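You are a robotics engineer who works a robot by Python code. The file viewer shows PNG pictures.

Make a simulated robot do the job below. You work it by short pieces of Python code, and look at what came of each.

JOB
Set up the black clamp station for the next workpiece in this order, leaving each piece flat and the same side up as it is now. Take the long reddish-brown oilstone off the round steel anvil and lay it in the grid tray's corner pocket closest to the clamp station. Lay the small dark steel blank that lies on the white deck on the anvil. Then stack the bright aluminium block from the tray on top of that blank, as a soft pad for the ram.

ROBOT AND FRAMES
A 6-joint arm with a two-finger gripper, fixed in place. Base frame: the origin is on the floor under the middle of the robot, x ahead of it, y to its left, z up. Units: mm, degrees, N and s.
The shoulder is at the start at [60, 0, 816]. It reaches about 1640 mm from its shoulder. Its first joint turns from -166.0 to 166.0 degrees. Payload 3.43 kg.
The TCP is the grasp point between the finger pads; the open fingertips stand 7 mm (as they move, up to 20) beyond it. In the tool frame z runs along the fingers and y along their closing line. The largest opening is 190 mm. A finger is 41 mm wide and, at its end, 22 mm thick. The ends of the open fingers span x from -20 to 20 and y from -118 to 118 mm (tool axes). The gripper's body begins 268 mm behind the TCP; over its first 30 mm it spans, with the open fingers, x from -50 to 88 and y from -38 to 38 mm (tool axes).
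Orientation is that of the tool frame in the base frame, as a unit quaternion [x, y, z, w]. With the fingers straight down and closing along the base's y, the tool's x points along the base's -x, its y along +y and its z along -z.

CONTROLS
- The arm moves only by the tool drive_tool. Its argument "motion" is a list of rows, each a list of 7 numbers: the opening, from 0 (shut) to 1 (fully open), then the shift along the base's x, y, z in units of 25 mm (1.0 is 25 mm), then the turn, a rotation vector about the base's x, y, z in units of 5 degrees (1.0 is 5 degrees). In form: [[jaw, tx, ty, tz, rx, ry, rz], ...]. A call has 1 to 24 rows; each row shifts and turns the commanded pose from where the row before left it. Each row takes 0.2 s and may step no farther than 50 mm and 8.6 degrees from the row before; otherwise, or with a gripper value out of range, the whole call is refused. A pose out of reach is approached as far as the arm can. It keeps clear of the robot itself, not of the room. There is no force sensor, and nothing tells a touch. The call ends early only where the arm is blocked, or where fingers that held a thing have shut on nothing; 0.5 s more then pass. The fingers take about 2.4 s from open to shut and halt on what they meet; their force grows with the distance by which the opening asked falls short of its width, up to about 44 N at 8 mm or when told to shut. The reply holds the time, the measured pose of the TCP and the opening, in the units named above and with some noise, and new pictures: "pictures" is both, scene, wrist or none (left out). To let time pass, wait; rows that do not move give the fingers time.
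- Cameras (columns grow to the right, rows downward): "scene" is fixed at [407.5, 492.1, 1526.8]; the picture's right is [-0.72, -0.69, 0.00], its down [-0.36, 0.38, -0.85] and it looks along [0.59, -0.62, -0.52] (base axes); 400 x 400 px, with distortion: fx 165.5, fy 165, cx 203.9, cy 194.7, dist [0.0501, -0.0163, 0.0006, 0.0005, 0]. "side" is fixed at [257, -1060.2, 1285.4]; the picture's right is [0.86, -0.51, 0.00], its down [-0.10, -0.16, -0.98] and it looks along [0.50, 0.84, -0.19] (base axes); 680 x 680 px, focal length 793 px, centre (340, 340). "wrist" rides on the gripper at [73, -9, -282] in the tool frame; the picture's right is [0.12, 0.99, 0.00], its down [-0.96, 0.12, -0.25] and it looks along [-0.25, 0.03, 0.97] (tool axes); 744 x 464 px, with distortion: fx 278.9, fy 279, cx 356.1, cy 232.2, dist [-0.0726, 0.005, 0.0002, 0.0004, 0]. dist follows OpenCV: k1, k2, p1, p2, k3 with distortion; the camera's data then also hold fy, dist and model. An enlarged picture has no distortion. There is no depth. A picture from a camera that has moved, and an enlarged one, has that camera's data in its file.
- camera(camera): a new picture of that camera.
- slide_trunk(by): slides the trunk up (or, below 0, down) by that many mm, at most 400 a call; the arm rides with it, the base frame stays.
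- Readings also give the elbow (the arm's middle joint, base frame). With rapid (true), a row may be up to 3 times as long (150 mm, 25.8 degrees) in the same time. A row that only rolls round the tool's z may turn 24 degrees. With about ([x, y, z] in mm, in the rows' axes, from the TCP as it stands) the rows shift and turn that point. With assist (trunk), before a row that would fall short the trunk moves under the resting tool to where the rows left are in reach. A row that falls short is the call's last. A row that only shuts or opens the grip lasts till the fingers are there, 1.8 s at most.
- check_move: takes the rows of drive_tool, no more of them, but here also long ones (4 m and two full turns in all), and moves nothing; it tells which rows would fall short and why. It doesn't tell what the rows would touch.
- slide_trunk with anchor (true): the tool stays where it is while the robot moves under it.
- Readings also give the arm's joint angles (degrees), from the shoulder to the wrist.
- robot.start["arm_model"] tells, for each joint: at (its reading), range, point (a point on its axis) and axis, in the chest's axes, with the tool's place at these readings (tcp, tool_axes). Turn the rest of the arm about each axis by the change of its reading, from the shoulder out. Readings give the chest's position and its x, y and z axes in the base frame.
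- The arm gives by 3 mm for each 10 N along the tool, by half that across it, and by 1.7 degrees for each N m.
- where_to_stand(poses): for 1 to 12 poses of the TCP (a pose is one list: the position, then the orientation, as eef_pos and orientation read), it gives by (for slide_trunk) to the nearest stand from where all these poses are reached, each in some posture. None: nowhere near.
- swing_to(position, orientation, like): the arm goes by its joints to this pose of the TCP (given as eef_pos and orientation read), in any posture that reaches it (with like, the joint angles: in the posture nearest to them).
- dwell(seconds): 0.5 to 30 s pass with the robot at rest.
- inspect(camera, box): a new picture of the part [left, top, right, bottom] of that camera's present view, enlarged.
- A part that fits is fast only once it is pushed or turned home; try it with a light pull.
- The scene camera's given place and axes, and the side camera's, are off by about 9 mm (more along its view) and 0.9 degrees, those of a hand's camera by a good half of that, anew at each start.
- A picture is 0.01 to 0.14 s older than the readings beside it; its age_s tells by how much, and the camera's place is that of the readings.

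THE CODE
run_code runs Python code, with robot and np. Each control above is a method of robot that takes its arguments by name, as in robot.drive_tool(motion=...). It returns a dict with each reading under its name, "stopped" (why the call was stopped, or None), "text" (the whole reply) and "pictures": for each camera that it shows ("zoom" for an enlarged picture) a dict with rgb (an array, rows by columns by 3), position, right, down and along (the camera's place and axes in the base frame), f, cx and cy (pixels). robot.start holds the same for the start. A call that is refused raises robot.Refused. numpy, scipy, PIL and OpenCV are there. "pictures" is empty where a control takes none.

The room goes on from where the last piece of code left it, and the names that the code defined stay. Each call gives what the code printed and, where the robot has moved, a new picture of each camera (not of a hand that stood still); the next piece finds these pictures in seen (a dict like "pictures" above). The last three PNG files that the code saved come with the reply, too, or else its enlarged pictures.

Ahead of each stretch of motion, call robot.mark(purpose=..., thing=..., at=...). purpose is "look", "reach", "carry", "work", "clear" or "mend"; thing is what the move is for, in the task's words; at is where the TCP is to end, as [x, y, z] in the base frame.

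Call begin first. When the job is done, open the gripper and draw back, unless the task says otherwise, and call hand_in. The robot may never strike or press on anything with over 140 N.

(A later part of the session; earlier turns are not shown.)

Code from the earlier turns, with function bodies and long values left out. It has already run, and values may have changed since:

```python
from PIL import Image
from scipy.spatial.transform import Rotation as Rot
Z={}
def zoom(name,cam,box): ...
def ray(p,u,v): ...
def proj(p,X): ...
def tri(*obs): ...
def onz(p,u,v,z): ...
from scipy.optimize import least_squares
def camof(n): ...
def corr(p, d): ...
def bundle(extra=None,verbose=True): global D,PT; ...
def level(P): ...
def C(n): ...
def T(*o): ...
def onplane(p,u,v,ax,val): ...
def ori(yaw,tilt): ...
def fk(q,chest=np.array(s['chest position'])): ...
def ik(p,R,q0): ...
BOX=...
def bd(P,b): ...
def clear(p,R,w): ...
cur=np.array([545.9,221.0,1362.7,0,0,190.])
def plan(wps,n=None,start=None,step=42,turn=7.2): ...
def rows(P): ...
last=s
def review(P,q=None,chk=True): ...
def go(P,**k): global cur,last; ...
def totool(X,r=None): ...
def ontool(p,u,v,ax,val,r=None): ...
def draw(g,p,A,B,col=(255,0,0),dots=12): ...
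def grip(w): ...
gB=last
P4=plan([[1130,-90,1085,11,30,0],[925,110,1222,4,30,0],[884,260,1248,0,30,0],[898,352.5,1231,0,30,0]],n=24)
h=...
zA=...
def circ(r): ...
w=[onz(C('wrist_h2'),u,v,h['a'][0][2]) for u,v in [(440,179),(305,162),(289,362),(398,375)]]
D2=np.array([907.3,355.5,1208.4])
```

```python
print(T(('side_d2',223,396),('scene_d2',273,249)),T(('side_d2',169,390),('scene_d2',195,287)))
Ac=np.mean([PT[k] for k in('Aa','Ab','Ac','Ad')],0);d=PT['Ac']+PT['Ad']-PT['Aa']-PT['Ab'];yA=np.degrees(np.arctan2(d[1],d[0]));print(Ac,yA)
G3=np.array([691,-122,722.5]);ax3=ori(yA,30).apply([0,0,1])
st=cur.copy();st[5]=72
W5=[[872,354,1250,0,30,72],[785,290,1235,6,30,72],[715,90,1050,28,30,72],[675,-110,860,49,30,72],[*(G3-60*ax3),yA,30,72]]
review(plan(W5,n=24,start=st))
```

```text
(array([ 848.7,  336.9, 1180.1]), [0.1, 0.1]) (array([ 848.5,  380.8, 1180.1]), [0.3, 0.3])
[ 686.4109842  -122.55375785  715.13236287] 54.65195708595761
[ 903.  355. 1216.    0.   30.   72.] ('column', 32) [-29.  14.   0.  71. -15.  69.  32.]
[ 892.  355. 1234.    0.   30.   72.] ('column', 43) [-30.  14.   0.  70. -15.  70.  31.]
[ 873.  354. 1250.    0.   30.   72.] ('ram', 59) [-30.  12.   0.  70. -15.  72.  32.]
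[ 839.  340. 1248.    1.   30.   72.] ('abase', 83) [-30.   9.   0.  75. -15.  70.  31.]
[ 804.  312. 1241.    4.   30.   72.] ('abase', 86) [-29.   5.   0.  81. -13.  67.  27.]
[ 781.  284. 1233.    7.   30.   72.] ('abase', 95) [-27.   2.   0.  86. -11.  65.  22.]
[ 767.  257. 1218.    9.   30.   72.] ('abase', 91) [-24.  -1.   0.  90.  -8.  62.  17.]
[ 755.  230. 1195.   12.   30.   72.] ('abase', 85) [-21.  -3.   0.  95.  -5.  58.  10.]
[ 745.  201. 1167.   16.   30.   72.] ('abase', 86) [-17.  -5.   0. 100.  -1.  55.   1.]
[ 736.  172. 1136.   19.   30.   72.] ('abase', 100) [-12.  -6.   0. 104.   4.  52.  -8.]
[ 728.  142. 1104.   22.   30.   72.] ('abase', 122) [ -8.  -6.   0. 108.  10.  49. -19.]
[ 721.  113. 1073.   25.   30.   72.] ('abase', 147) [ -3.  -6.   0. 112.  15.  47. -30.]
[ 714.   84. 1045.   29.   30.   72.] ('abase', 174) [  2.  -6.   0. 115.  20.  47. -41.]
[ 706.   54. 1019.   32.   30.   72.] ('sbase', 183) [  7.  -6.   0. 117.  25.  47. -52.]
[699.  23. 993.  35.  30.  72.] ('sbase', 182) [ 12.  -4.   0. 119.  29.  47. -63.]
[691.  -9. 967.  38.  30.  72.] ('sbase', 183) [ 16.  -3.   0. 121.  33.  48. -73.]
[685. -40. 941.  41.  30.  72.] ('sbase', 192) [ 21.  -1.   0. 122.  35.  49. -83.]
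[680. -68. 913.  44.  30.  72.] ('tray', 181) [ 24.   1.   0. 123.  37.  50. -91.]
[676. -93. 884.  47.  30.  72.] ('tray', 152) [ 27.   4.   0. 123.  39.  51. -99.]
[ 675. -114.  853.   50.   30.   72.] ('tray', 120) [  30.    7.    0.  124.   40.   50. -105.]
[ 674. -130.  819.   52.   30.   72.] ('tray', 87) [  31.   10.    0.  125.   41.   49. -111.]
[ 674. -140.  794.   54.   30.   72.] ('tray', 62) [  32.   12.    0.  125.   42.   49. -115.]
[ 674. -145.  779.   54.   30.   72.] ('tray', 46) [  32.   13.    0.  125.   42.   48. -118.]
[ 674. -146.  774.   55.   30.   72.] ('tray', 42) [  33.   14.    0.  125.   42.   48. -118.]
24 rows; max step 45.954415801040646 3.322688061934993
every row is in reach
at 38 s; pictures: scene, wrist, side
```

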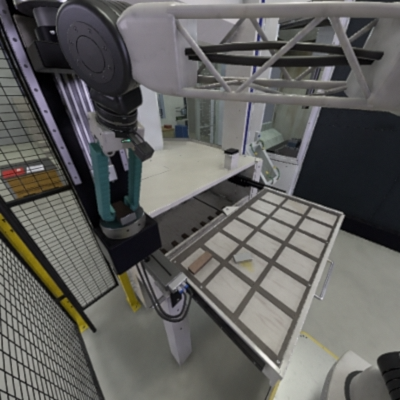

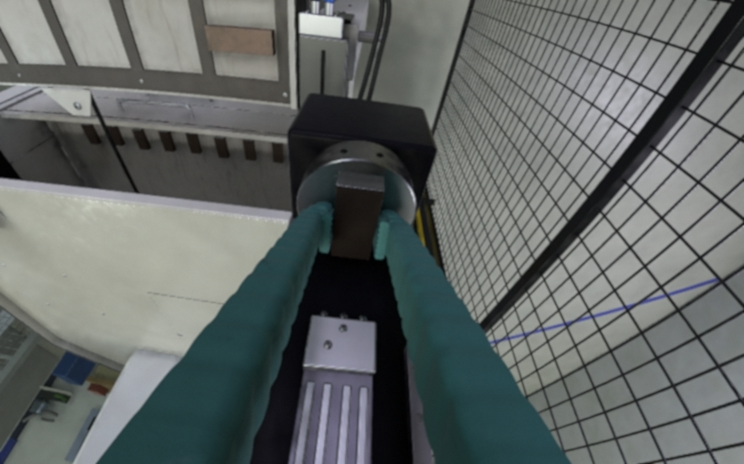

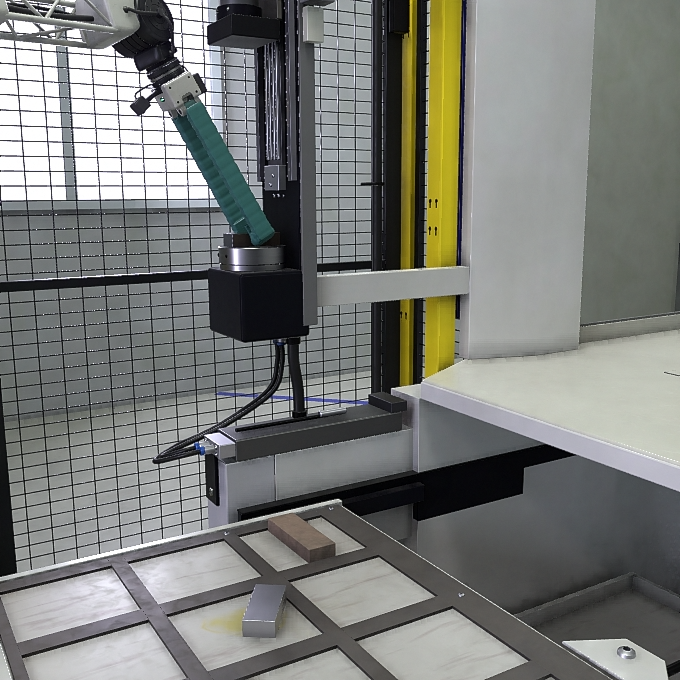

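```python
robot.mark(purpose='clear',thing='steel blank',at=[float(a) for a in cur[:3]])
grip(72)
assert last['gripper_width']>66
robot.mark(purpose='reach',thing='aluminium block',at=[float(a) for a in G3])
go(plan(W5,n=24),pictures='none')
zoom('wrist_a','wrist',[270,130,450,290]);zoom('side_a','side',[195,520,325,650]);zoom('scene_a','scene',[210,225,277,292])
```

```text
time_s: 38.6
eef_pos: [907.9, 355.9, 1209.6]
orientation: [0.001, 0.966, 0.001, 0.257]
gripper_width: 71.8
joint angles: [-28.9, 14.6, 0.0, 71.7, -14.8, 67.7, 31.4]
elbow: [255.9, 107.3, 1489.5]
joints allow a turn about the tool's z of: [140.0, -200.0]
trunk travel left (down, up): [-191.0, 49.0]
chest position: [0.5, 0.1, 815.2]
chest axes: [[1.0, 0.0, -0.0001], [0.0, 1.0, -0.0002], [0.0001, 0.0002, 1.0]] stopped: None
err [0.6 0.4 1.2] [ 0.14  0.   -0.08]
time_s: 43.8
eef_pos: [673.8, -146.4, 776.7]
orientation: [-0.442, 0.859, 0.119, 0.232]
gripper_width: 71.8
joint angles: [32.7, 13.7, 0.0, 125.4, 42.5, 47.9, -118.3]
elbow: [240.4, -118.2, 1495.5]
joints allow a turn about the tool's z of: [290.0, -50.0]
trunk travel left (down, up): [-191.0, 49.0]
chest position: [0.4, -0.2, 815.2]
chest axes: [[1.0, 0.0, -0.0001], [0.0, 1.0, 0.0001], [0.0001, -0.0001, 1.0]] stopped: None
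err [0.2 0.1 2.2] [ 0.15 -0.15 -0.21]
at 44 s; pictures: scene, wrist, side, 095_zoom.png, 096_zoom.png, 097_zoom.png
```

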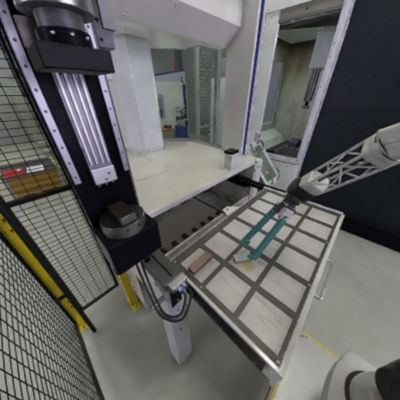

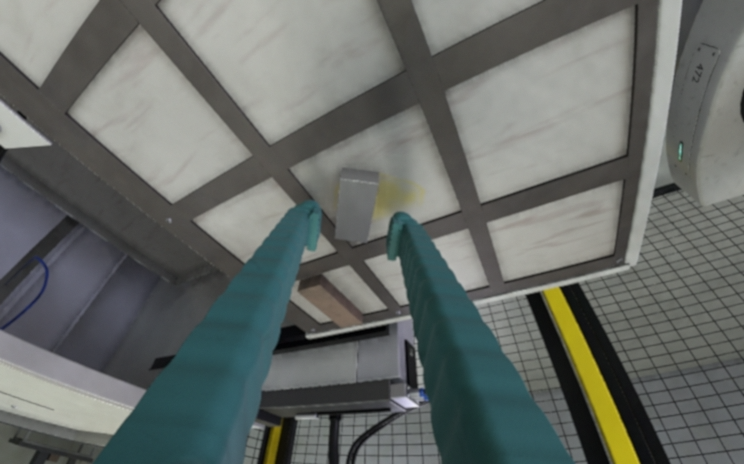

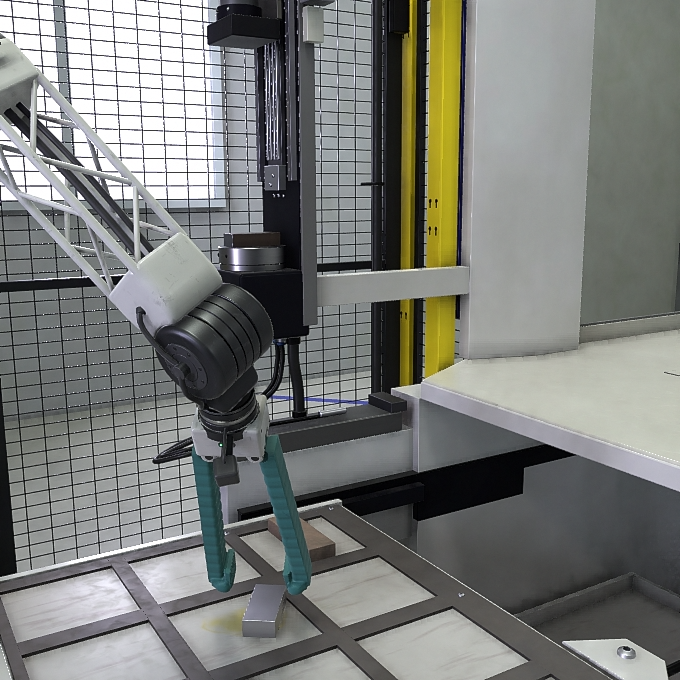

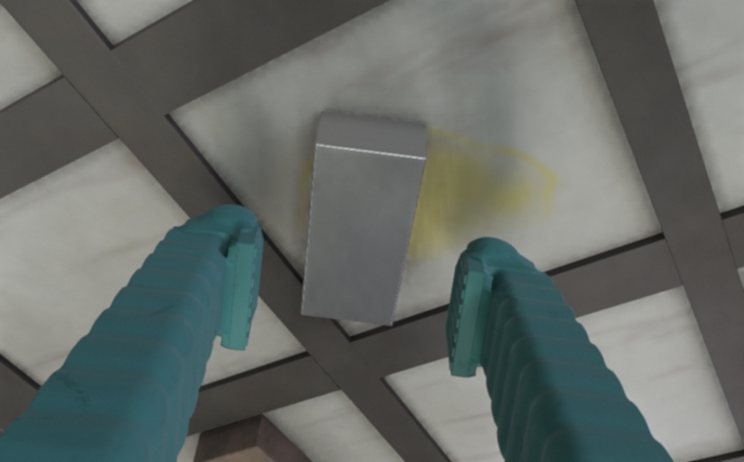

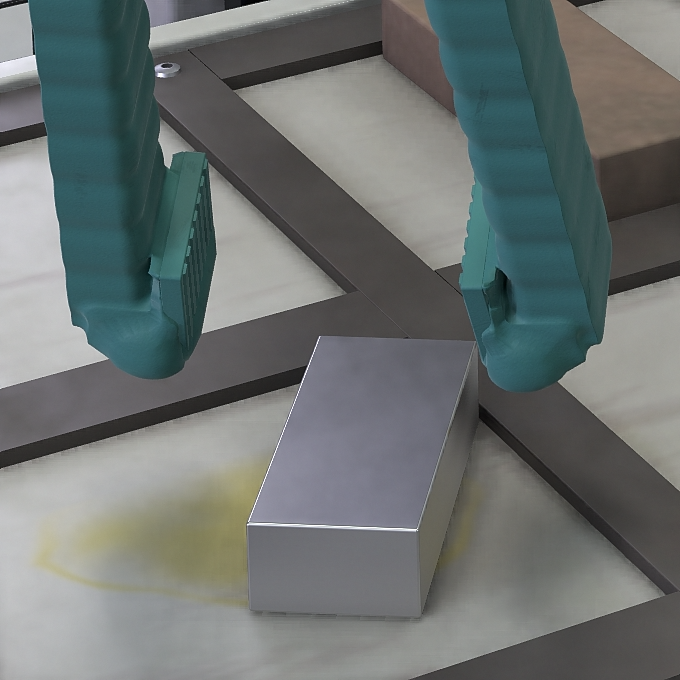

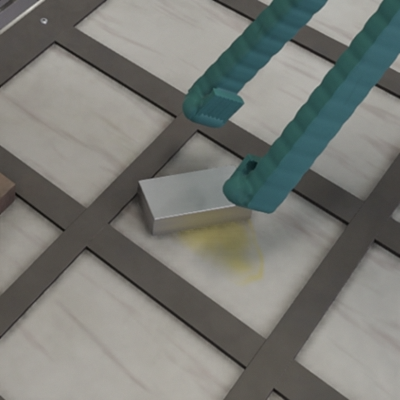

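```python
A={k:T(('side_a',*a),('wrist_a',*b)) for k,a,b in [('a',(247,523),(426,158)),('b',(418,529),(316,145)),('c',(476,341),(301,315)),('d',(319,336),(393,325)),('ab',(249,611),(427,124)),('bb',(421,617),(320,112))]};print(A)
f=[T(('side_a',181,279),('wrist_a',467,272)),T(('side_a',461,289),('wrist_a',254,245))];print([(totool(a[0]),a[1]) for a in f])
Ac=np.mean([A[k][0] for k in 'abcd'],0);d=A['c'][0]+A['d'][0]-A['a'][0]-A['b'][0];print(Ac,np.degrees(np.arctan2(d[1],d[0])))
def pnp(name,uv,r,L=100,W=44,H=24):
    p=C(name);M=np.array([[-L/2,W/2,0],[-L/2,-W/2,0],[L/2,-W/2,0],[L/2,W/2,0],[-L/2,W/2,-H],[-L/2,-W/2,-H]])
    o=least_squares(lambda x:(proj(p,Rot.from_euler('z',x[3],degrees=True).apply(M)+x[:3])-uv).ravel(),[*r['eef_pos'],30])
    return o.x.round(1),Rot.from_euler('z',-o.x[3],degrees=True).apply(o.x[:3]-r['eef_pos']).round(1),np.abs(o.fun).max().round(1)
print('blank in grip',pnp('wrist_g2',[(457,184),(290,163),(271,409),(404,425),(457,133),(299,114)],gB))
print('block now',pnp('wrist_a',[(426,158),(316,145),(301,315),(393,325),(427,124),(320,112)],last))
```

```text
{'a': (array([ 638.9, -151.7,  716.2]), [0.2, 0.2]), 'b': (array([ 675.4, -176.7,  715.9]), [0.1, 0.1]), 'c': (array([732.4, -97. , 716.6]), [0.3, 0.3]), 'd': (array([695.7, -71.5, 716.6]), [0.0, 0.0]), 'ab': (array([ 638.7, -151.6,  691.5]), [0.2, 0.2]), 'bb': (array([ 675.9, -177. ,  691.4]), [0.5, 0.5])}
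[(array([ 20.9,  38.8, -22.7]), [0.4, 0.4]), (array([ 21.1, -32.6, -22.8]), [0.2, 0.2])]
[ 685.6   -124.225  716.325] 54.56073931231494
blank in grip (array([1247.7, -152.7,  929.4,   14.4]), array([-3.2,  3.7, -6.7]), np.float64(1.4))
block now (array([ 686.3, -123.5,  715.6,   54.8]), array([ 25.9,   3. , -61.1]), np.float64(1.8))
at 44 s; pictures: none, as the robot has not moved
```

```python
G3=np.array([690.6,-123.1,723.7])
robot.mark(purpose='reach',thing='aluminium block',at=[float(a) for a in G3])
go(plan([[*G3,54.8,30,58]],n=8),pictures='none')
if np.abs(np.array(last['eef_pos'])-cur[:3]).max()<2.8: grip(0)
gA=last
zoom('wrist_g3','wrist',[270,130,450,290]);zoom('side_g3','side',[195,520,325,650]);zoom('scene_g3','scene',[210,225,277,292])
```

```text
time_s: 45.7
eef_pos: [690.7, -123.9, 725.6]
orientation: [-0.443, 0.859, 0.119, 0.228]
gripper_width: 58.1
joint angles: [29.7, 17.3, 0.0, 127.6, 47.1, 42.6, -121.9]
elbow: [280.6, -126.4, 1480.3]
joints allow a turn about the tool's z of: [290.0, -50.0]
trunk travel left (down, up): [-191.0, 49.0]
chest position: [0.5, -0.2, 815.2]
chest axes: [[1.0, 0.0, -0.0001], [0.0, 1.0, 0.0001], [0.0001, -0.0001, 1.0]] stopped: None
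err [ 0.1 -0.8  1.9] [-0.08  0.23 -0.2 ]
time_s: 47.5
eef_pos: [690.8, -124.0, 725.6]
orientation: [-0.443, 0.859, 0.119, 0.228]
gripper_width: 44.9
joint angles: [29.7, 17.3, 0.0, 127.6, 47.2, 42.6, -121.9]
elbow: [280.6, -126.4, 1480.3]
joints allow a turn about the tool's z of: [290.0, -50.0]
trunk travel left (down, up): [-191.0, 49.0]
chest position: [0.4, -0.1, 815.2]
chest axes: [[1.0, 0.0, 0.0], [0.0, 1.0, 0.0001], [0.0, -0.0001, 1.0]] stopped: None
err [ 0.2 -0.9  1.9] [-0.08  0.23 -0.2 ]
at 48 s; pictures: scene, wrist, side, 101_zoom.png, 102_zoom.png, 103_zoom.png
```

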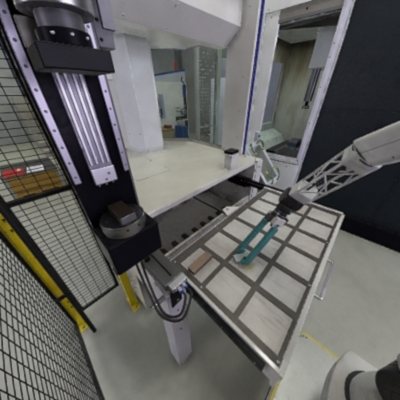

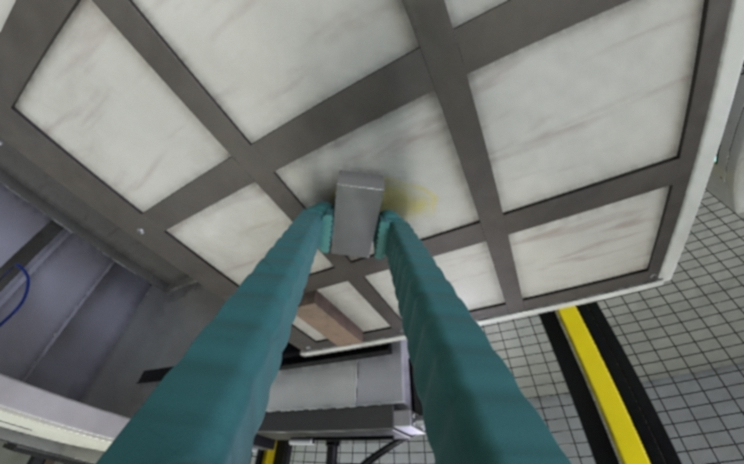

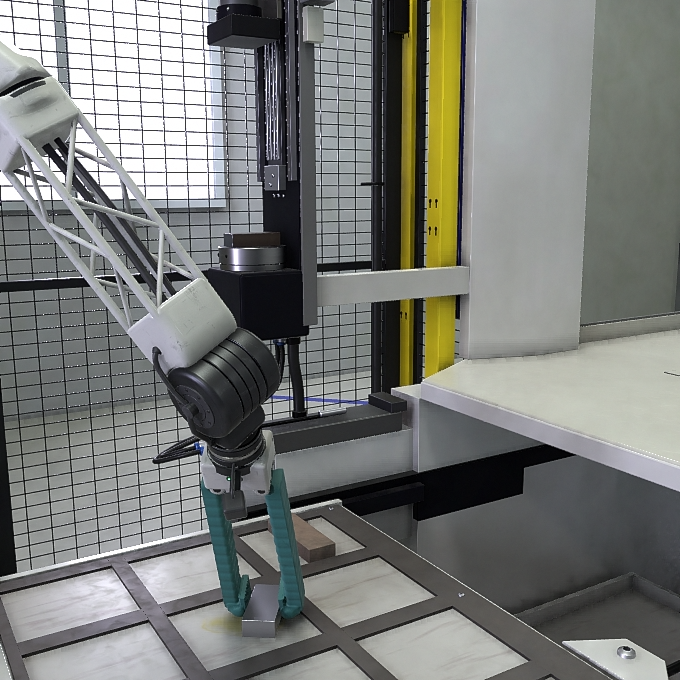

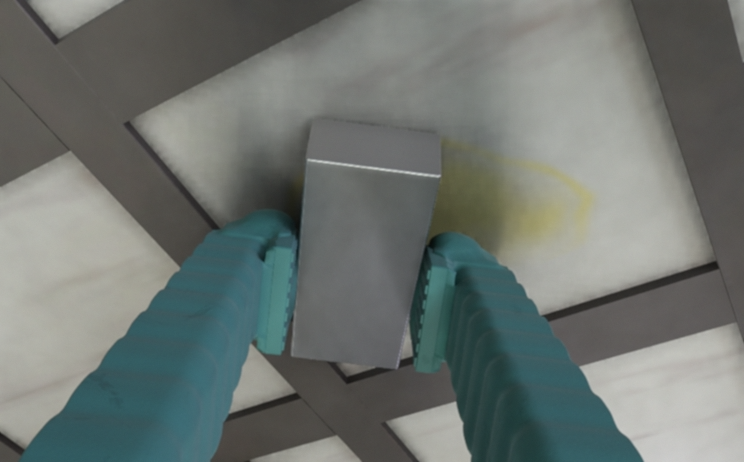

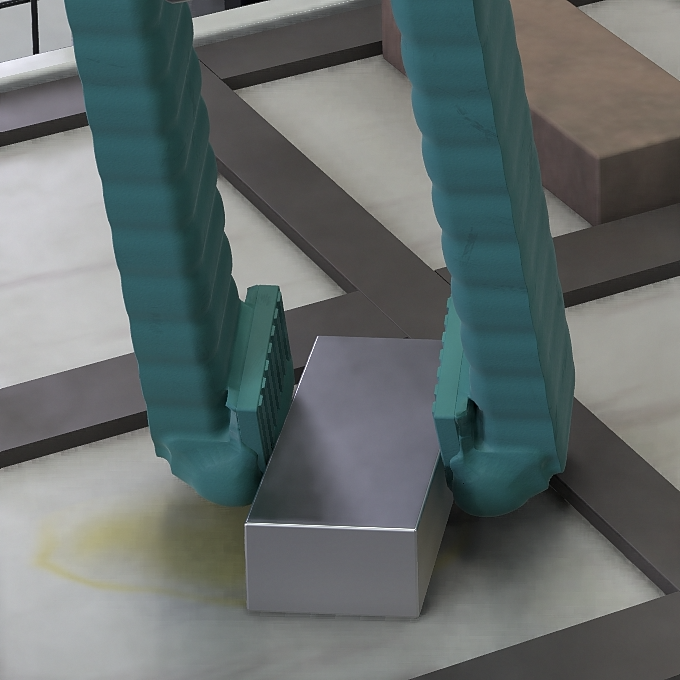

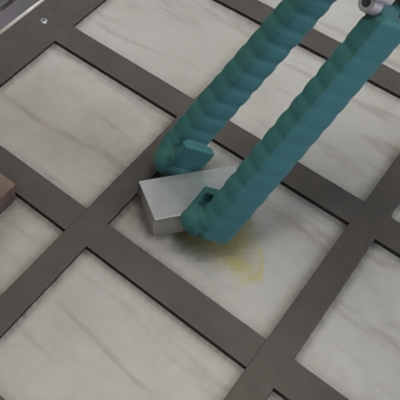

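```python
print(pnp('wrist_g3',[(441,177),(307,159),(291,357),(397,369),(440,133),(313,117)],gA))
D3=np.array([907,355.5,1236.])
P6=plan([[692,-112,795,53,30,0],[718,65,1055,29,30,0],[768,240,1240,8,30,0],[840,335,1268,1,30,0],[903,355,1254,0,29.8,0]],n=24)
review(P6,chk=False)
M=np.array([[x,y,-28] for x in(-58,-8,42) for y in(-22,22)])
cl=min(bd(Rot.from_euler('z',a[3],degrees=True).apply(M)+a[:3],b).min() for a in P6[3:] for b in list(BOX.values())+[([835,286,1130],[965,420,1185]),([848,330,1180],[952,378,1209])]);print('block clearance',cl)
t=robot.check_move(motion=rows(P6))['text'];print(t)
assert cl>12 and 'every row' in t
robot.mark(purpose='carry',thing='aluminium block',at=[float(a) for a in D3])
go(P6,pictures='none')
zoom('wrist_h3','wrist',[270,130,450,290]);zoom('side_h3','side',[195,180,310,295]);zoom('scene_h3','scene',[88,175,158,245])
```

```text
(array([ 684.2, -123.3,  715.9,   54.4]), array([-3.3,  5.7, -9.7]), np.float64(2.0))
[ 691. -123.  731.   55.   30.    0.] ('tray', 0) [  30.   17.    0.  128.   47.   43. -122.]
[ 691. -120.  749.   54.   30.    0.] ('tray', 17) [  30.   15.    0.  127.   46.   44. -119.]
[ 692. -116.  778.   54.   30.    0.] ('tray', 46) [  29.   13.    0.  126.   44.   46. -115.]
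[ 693. -106.  816.   52.   30.    0.] ('tray', 84) [  28.   10.    0.  124.   42.   48. -109.]
[695. -91. 852.  50.  30.   0.] ('tray', 120) [  26.    8.    0.  123.   40.   49. -103.]
[697. -70. 887.  47.  30.   0.] ('tray', 155) [ 24.   5.   0. 122.  38.  50. -96.]
[700. -46. 922.  44.  30.   0.] ('tray', 189) [ 21.   2.   0. 121.  37.  49. -87.]
[704. -20. 955.  40.  30.   0.] ('sbase', 203) [ 18.  -1.   0. 120.  34.  49. -78.]
[708.   7. 987.  36.  30.   0.] ('sbase', 205) [ 14.  -3.   0. 118.  31.  49. -67.]
[ 713.   35. 1019.   33.   30.    0.] ('sbase', 208) [  9.  -5.   0. 116.  27.  48. -56.]
[ 717.   62. 1051.   29.   30.    0.] ('abase', 203) [  5.  -6.   0. 114.  22.  49. -46.]
[ 722.   87. 1083.   26.   30.    0.] ('abase', 179) [  0.  -6.   0. 111.  17.  50. -35.]
[ 728.  113. 1117.   23.   30.    0.] ('abase', 154) [ -4.  -7.   0. 107.  12.  51. -24.]
[ 735.  140. 1152.   19.   30.    0.] ('abase', 128) [ -9.  -6.   0. 103.   6.  54. -13.]
[ 742.  168. 1184.   16.   30.    0.] ('abase', 109) [-13.  -5.   0.  99.   2.  57.  -3.]
[ 751.  197. 1211.   12.   30.    0.] ('abase', 102) [-17.  -4.   0.  94.  -3.  60.   6.]
[ 762.  226. 1233.    9.   30.    0.] ('abase', 103) [-21.  -2.   0.  90.  -7.  63.  13.]
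[ 776.  257. 1247.    7.   30.    0.] ('abase', 109) [-25.   0.   0.  85. -10.  66.  20.]
[ 798.  294. 1259.    4.   30.    0.] ('abase', 105) [-28.   4.   0.  80. -13.  69.  26.]
[ 826.  325. 1267.    2.   30.    0.] ('cyl', 96) [-30.   8.   0.  75. -14.  71.  30.]
[ 856.  343. 1267.    1.   30.    0.] ('cyl', 67) [-30.  11.   0.  70. -15.  73.  31.]
[ 882.  351. 1261.    0.   30.    0.] ('ram', 46) [-30.  13.   0.  68. -15.  73.  31.]
[ 898.  354. 1256.    0.   30.    0.] ('ram', 33) [-29.  15.   0.  66. -15.  73.  30.]
[ 903.  355. 1254.   -0.   30.    0.] ('ram', 29) [-29.  15.   0.  66. -15.  73.  30.]
24 rows; max step 44.26448297087895 3.6799831414460855
block clearance 16.999999999999773
every row is in reach
time_s: 49.2
eef_pos: [696.4, -64.1, 890.8]
orientation: [-0.383, 0.888, 0.099, 0.233]
gripper_width: 0.0
joint angles: [23.3, 4.1, 0.0, 122.2, 37.5, 49.2, -93.9]
elbow: [149.8, -37.4, 1516.7]
joints allow a turn about the tool's z of: [260.0, -80.0]
trunk travel left (down, up): [-191.0, 49.0]
chest position: [0.6, -0.1, 815.1]
chest axes: [[1.0, -0.0001, -0.0002], [0.0001, 1.0, 0.0], [0.0002, 0.0, 1.0]]
stopped in row 7: the held thing left the tool; the commanded pose is now the measured one stopped: stopped in row 7: the held thing left the tool; the commanded pose is now the measured one
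err [-206.6 -419.1 -363.2] [-0.33  0.37 46.62]
at 49 s; pictures: scene, wrist, side, 107_zoom.png, 108_zoom.png, 109_zoom.png
```

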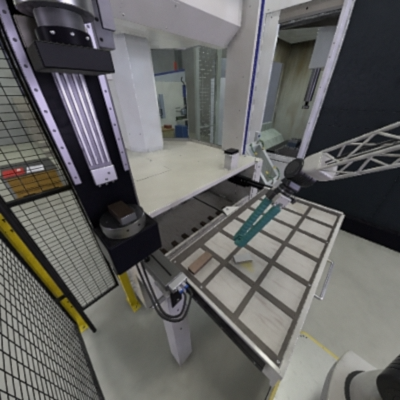

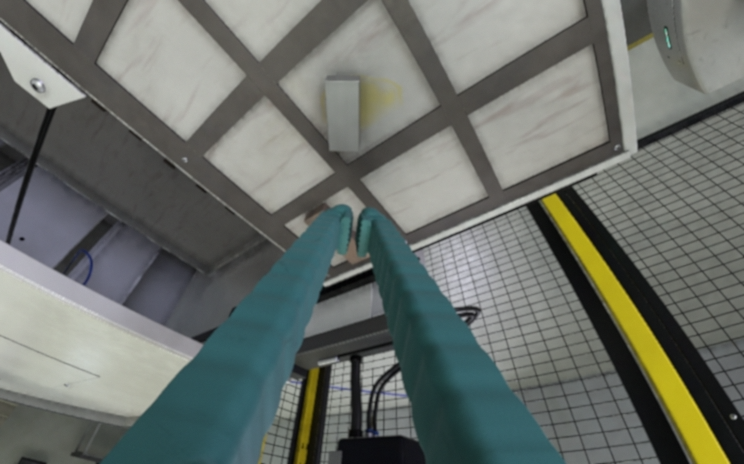

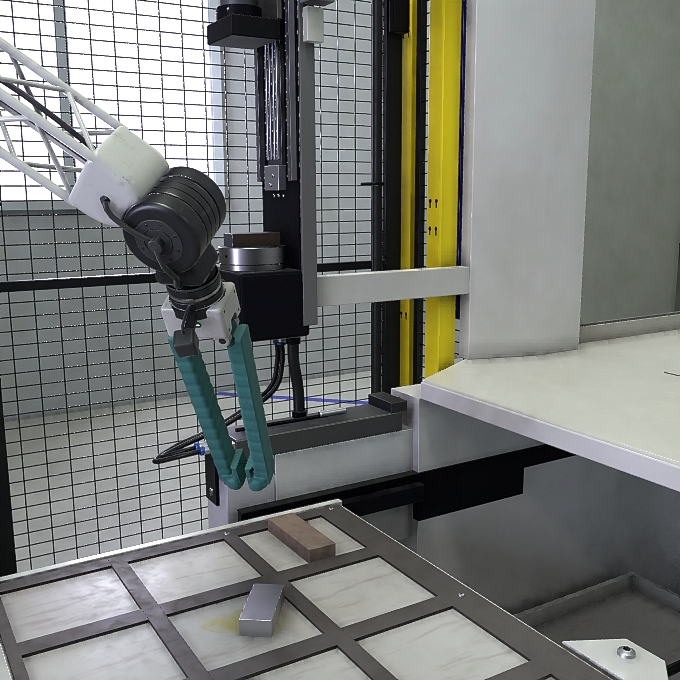

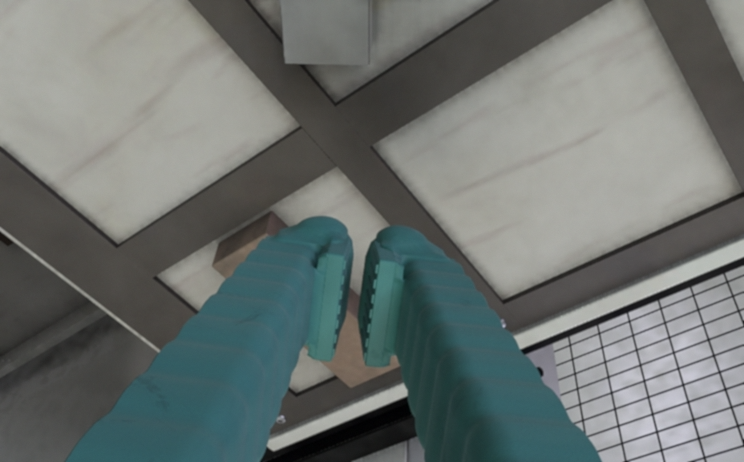

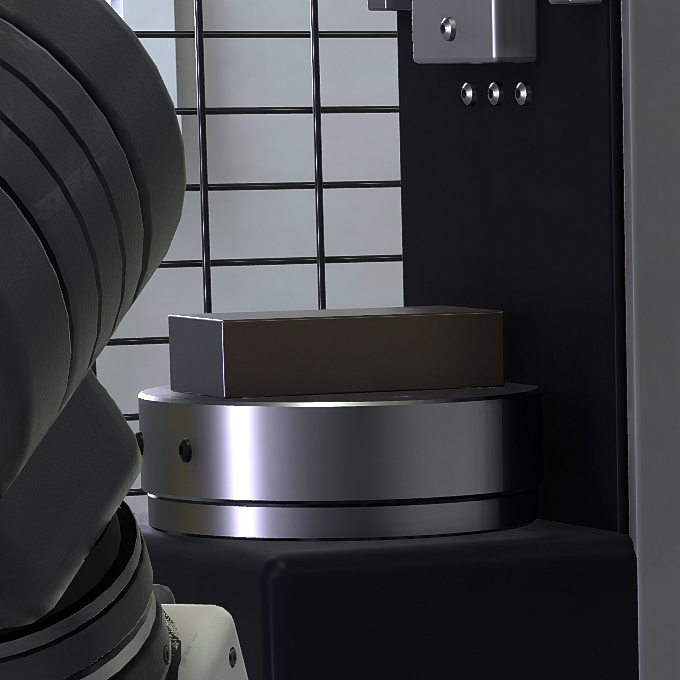

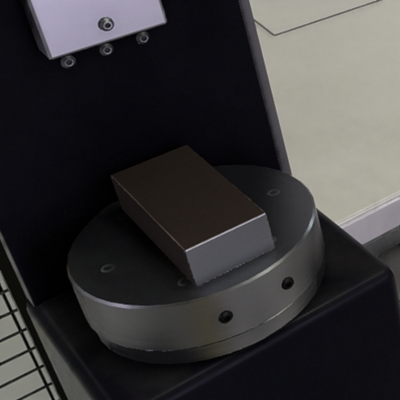

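```python
def sync():
    global cur
    Rm=Rot.from_quat(last['orientation'])
    o=least_squares(lambda x:(Rm*ori(*x).inv()).as_rotvec(),[40,30]);cur=np.array([*last['eef_pos'],*o.x,last['gripper_width']]);print(cur,np.degrees(o.fun))
sync()
zoom('side_m','side',[205,555,320,670]);zoom('side_pads','side',[200,410,300,510]);zoom('wrist_m','wrist',[270,60,430,270])
```

```text
[696.4        -64.1        890.8         46.62183634  29.33896863   0.        ] [-0.10451027 -0.11059907  0.00001265]
at 49 s; pictures: 111_zoom.png, 112_zoom.png, 113_zoom.png
```

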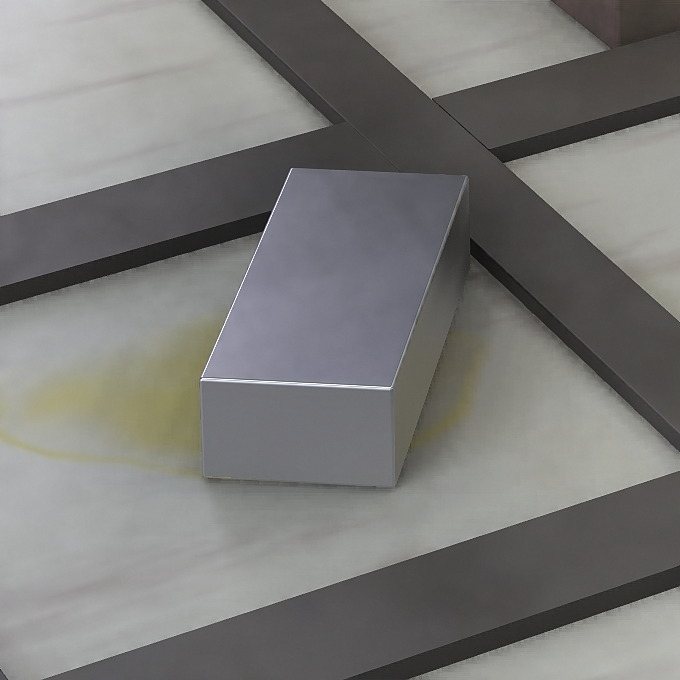

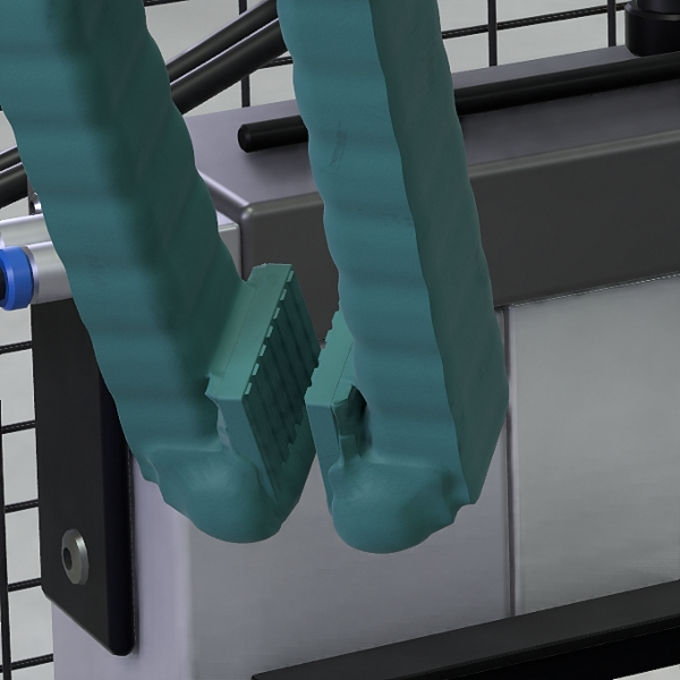

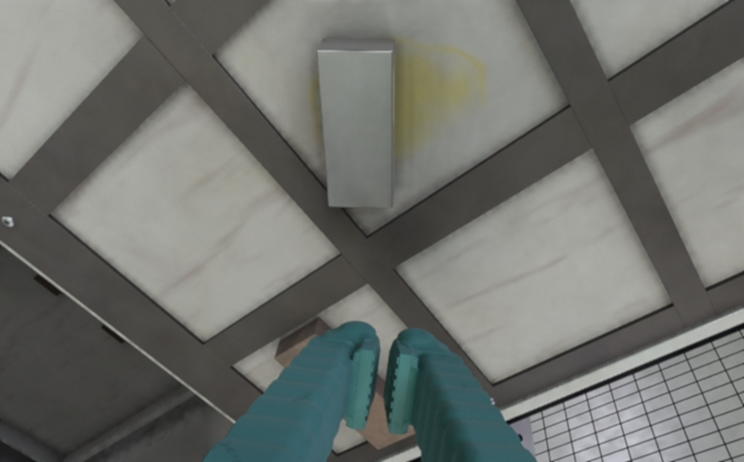

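```python
z=zoom('wrist_pads','wrist',[310,195,400,265]);Image.fromarray(z['rgb']).save('a.png')
Image.fromarray(Z['side_g3']['rgb']).crop((130,260,600,640)).resize((1410,1140),Image.LANCZOS).save('b.png')
Image.fromarray(Z['wrist_g3']['rgb']).crop((220,100,500,400)).resize((1120,1200),Image.LANCZOS).save('c.png')
```

```text
at 49 s; pictures: a.png, b.png, c.png
```

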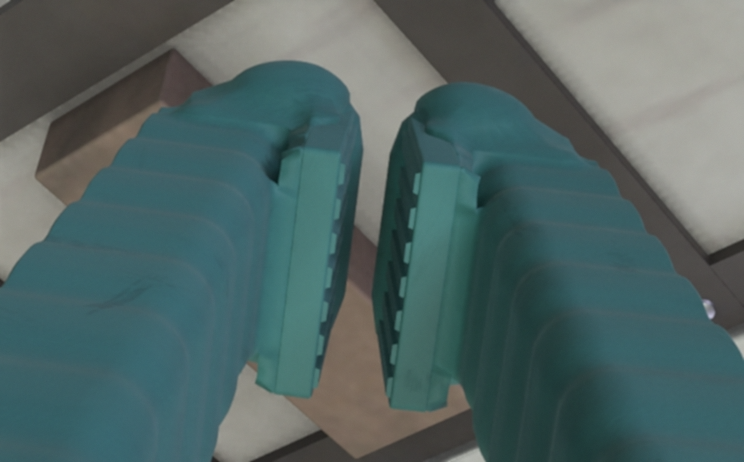

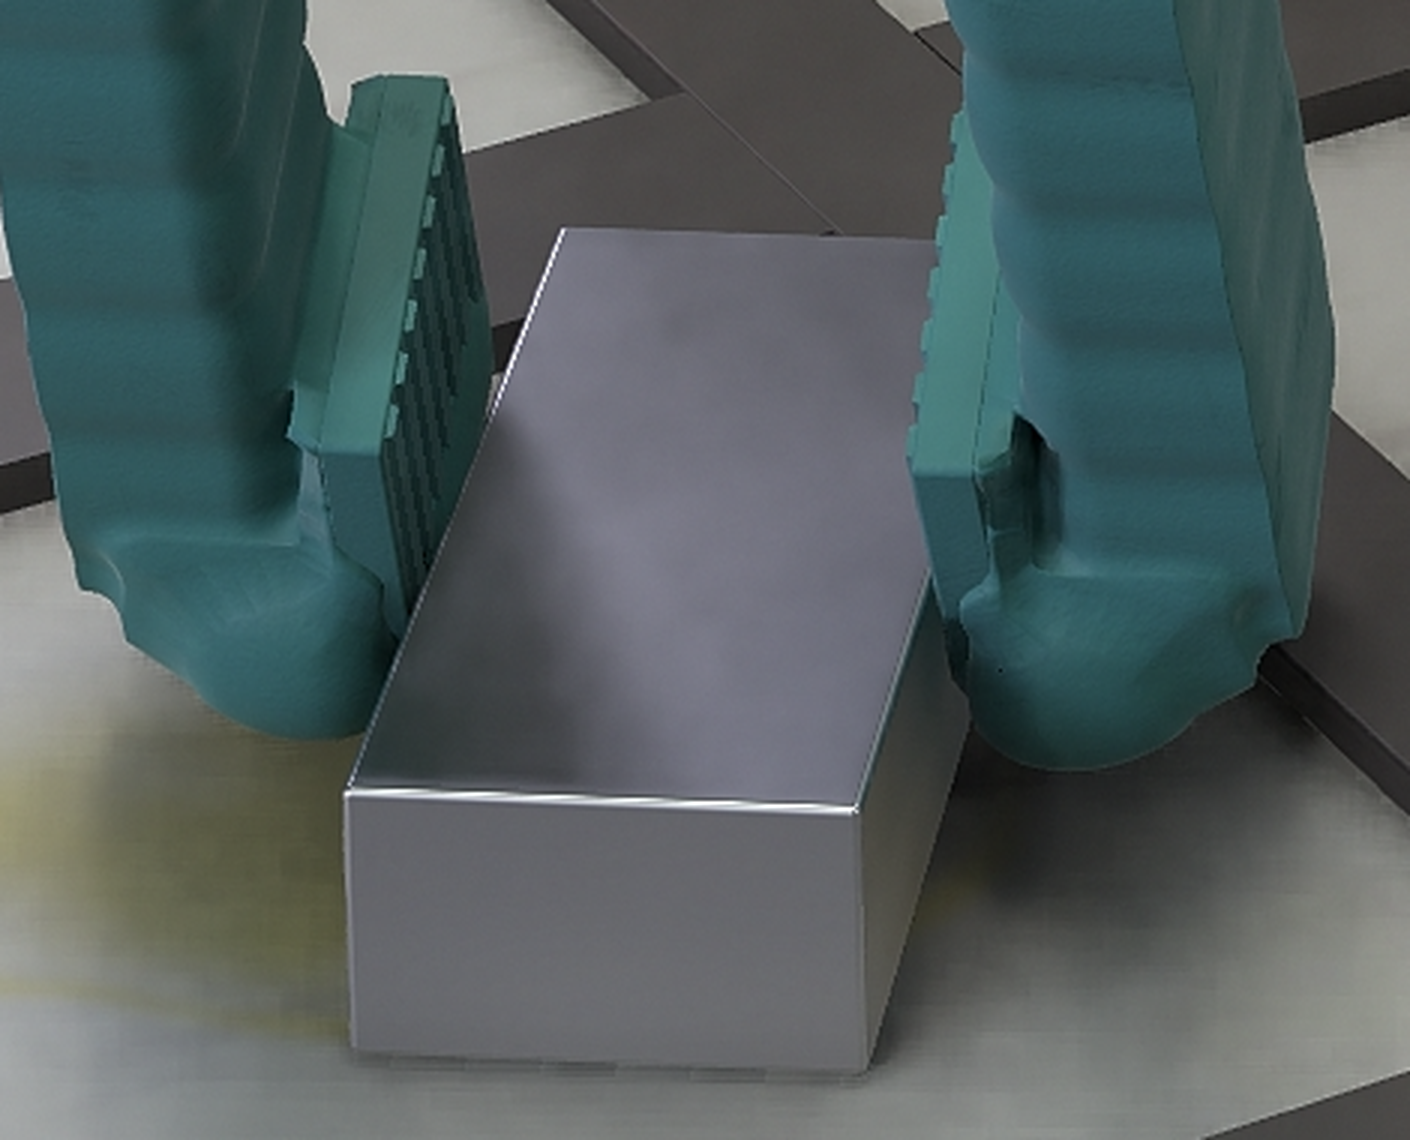

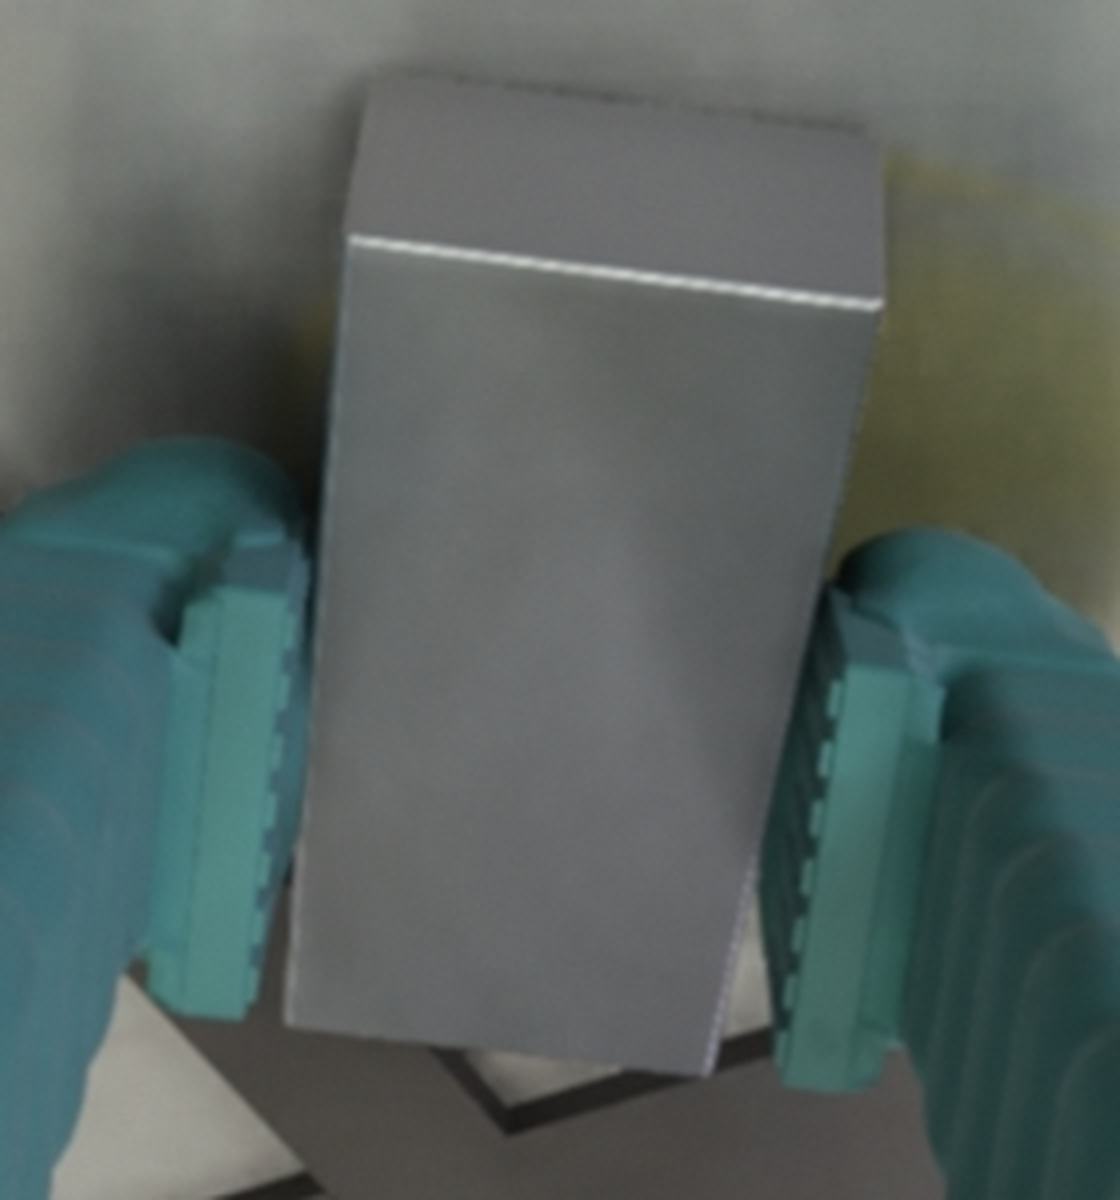

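```python
old=np.array([onz(C('side_block'),u,v,716.2) for u,v in [(221,385),(414,391),(479,179),(303,173)]])
new=np.array([onz(C('side_m'),u,v,716.2) for u,v in [(201,379),(393,388),(467,176),(292,168)]])
yw=lambda q:np.degrees(np.arctan2(*(q[2]+q[3]-q[0]-q[1])[[1,0]]))
dl=new.mean(0)-old.mean(0);print(dl,yw(old),yw(new))
yA=54.8+yw(new)-yw(old)
G3=np.array([691.0+dl[0],-123.4+dl[1],721.5]);ax3=ori(yA,30).apply([0,0,1])
P=plan([[G3[0],G3[1]+6,775,yA-.5,30,64],[*G3,yA,30,58]],n=12)
P[1:-3,5]=64;P[-3:,5]=58
print(P.round(1))
robot.mark(purpose='mend',thing='aluminium block',at=[float(a) for a in G3])
go(P,pictures='none')
zoom('wrist_r','wrist',[270,130,450,290]);zoom('side_r','side',[205,555,320,670]);zoom('scene_r','scene',[210,225,277,292])
```

```text
[-2.35   3.725  0.   ] 54.647439808217754 53.60952958574723
[[ 696.4  -64.1  890.8   46.6   29.3    0. ]
 [ 696.   -66.2  887.7   46.9   29.4   64. ]
 [ 695.1  -71.6  879.5   47.7   29.5   64. ]
 [ 693.6  -79.8  865.8   48.8   29.6   64. ]
 [ 691.8  -90.   846.6   50.2   29.7   64. ]
 [ 690.4  -98.7  827.    51.4   29.9   64. ]
 [ 689.3 -105.9  807.1   52.4   29.9   64. ]
 [ 688.7 -111.3  786.9   53.    30.    64. ]
 [ 688.6 -115.1  766.5   53.4   30.    64. ]
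 [ 688.6 -117.8  746.6   53.6   30.    64. ]
 [ 688.6 -119.1  732.3   53.7   30.    58. ]
 [ 688.6 -119.6  723.9   53.8   30.    58. ]
 [ 688.6 -119.7  721.5   53.8   30.    58. ]]
time_s: 51.9
eef_pos: [687.3, -120.5, 721.6]
orientation: [-0.438, 0.861, 0.118, 0.231]
gripper_width: 58.1
joint angles: [29.7, 17.2, 0.0, 128.7, 48.7, 41.6, -123.0]
elbow: [278.7, -126.8, 1476.6]
joints allow a turn about the tool's z of: [290.0, -50.0]
trunk travel left (down, up): [-191.0, 49.0]
chest position: [0.4, -0.1, 815.2]
chest axes: [[1.0, 0.0, 0.0], [0.0, 1.0, 0.0001], [0.0, -0.0001, 1.0]] stopped: None
err [-1.4 -0.8  0.1] [0.08 0.   0.18]
at 52 s; pictures: scene, wrist, side, 116_zoom.png, 117_zoom.png, 118_zoom.png
```

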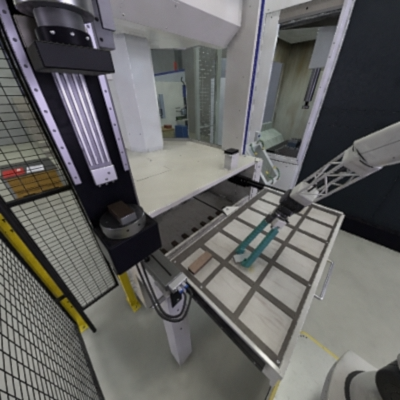

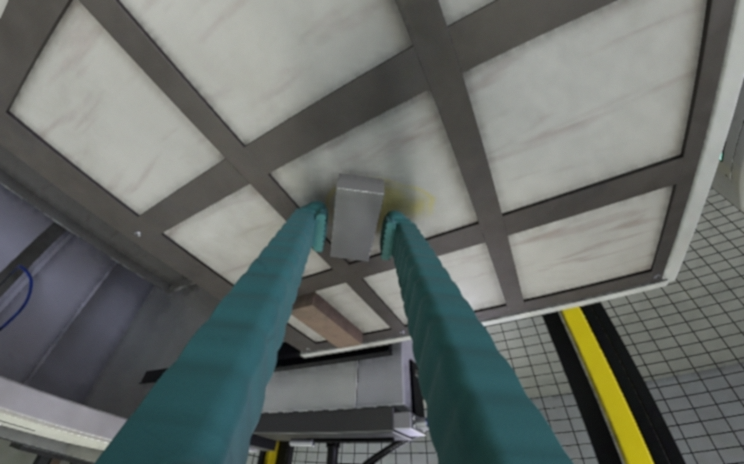

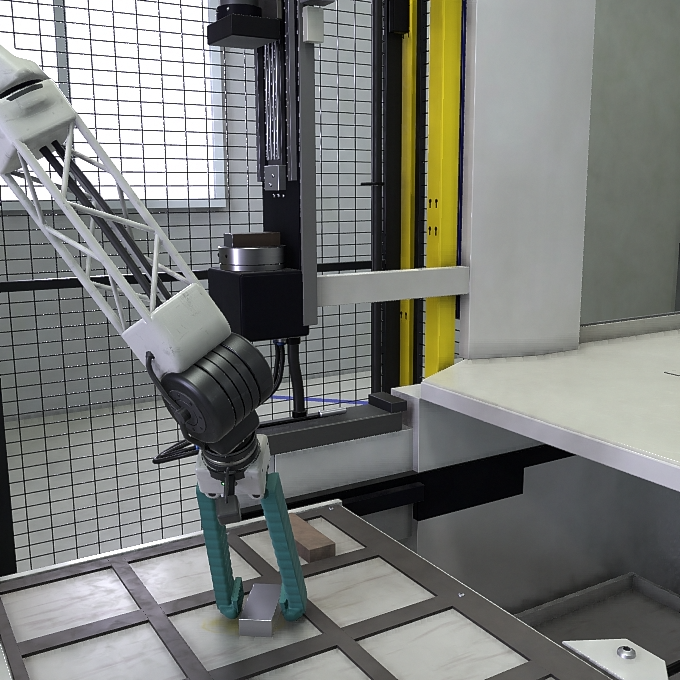

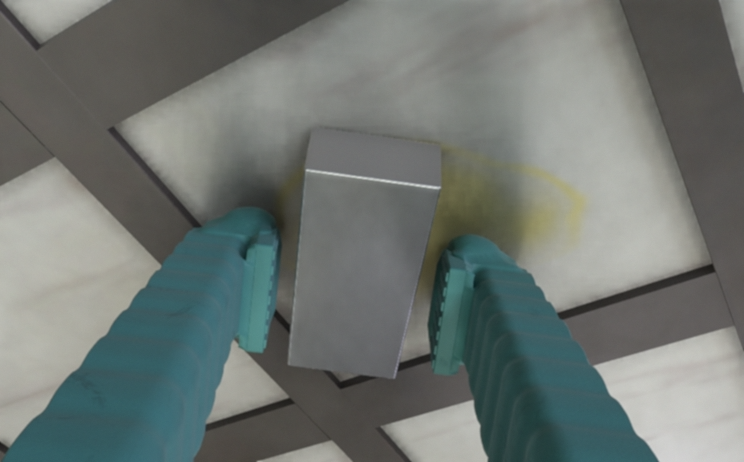

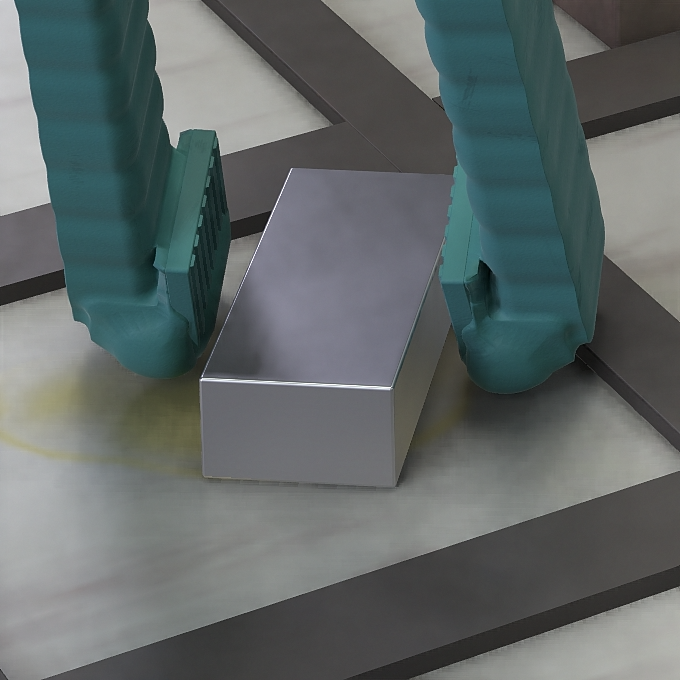

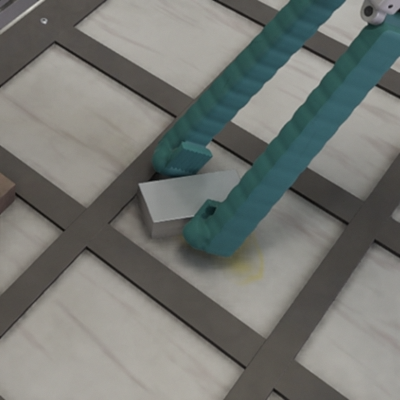

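```python
grip(0)
zoom('wrist_r0','wrist',[270,130,450,290])
robot.mark(purpose='mend',thing='aluminium block',at=[float(cur[0]),float(cur[1]),float(cur[2]+10)])
P=np.array([cur+[0,0,dz,0,0,0] for dz in (0,0,.4,1.2,2.4,3.8,5.3,6.8,8.2,9.3,10)])
go(P,pictures='none')
zoom('wrist_r1','wrist',[270,130,450,290]);zoom('side_r1','side',[205,555,320,670])
```

```text
time_s: 53.2
eef_pos: [687.5, -120.6, 721.4]
orientation: [-0.438, 0.861, 0.118, 0.231]
gripper_width: 45.1
joint angles: [29.7, 17.2, 0.0, 128.6, 48.6, 41.7, -122.9]
elbow: [281.5, -124.6, 1475.9]
joints allow a turn about the tool's z of: [290.0, -50.0]
trunk travel left (down, up): [-191.0, 49.0]
chest position: [0.4, -0.1, 815.2]
chest axes: [[1.0, 0.0, 0.0], [0.0, 1.0, 0.0001], [0.0, -0.0001, 1.0]] stopped: None
err [-1.1 -0.9 -0.1] [0.08 0.   0.18]
time_s: 55.5
eef_pos: [688.3, -119.9, 732.0]
orientation: [-0.438, 0.861, 0.118, 0.231]
gripper_width: 45.1
joint angles: [29.7, 16.4, 0.0, 128.2, 47.6, 42.4, -121.6]
elbow: [273.2, -118.8, 1479.2]
joints allow a turn about the tool's z of: [290.0, -50.0]
trunk travel left (down, up): [-191.0, 49.0]
chest position: [0.5, -0.1, 815.2]
chest axes: [[1.0, 0.0, -0.0001], [0.0, 1.0, 0.0001], [0.0001, -0.0001, 1.0]] stopped: None
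err [-0.4 -0.2  0.5] [0.08 0.   0.18]
at 56 s; pictures: scene, wrist, side, 121_zoom.png, 123_zoom.png, 124_zoom.png
```

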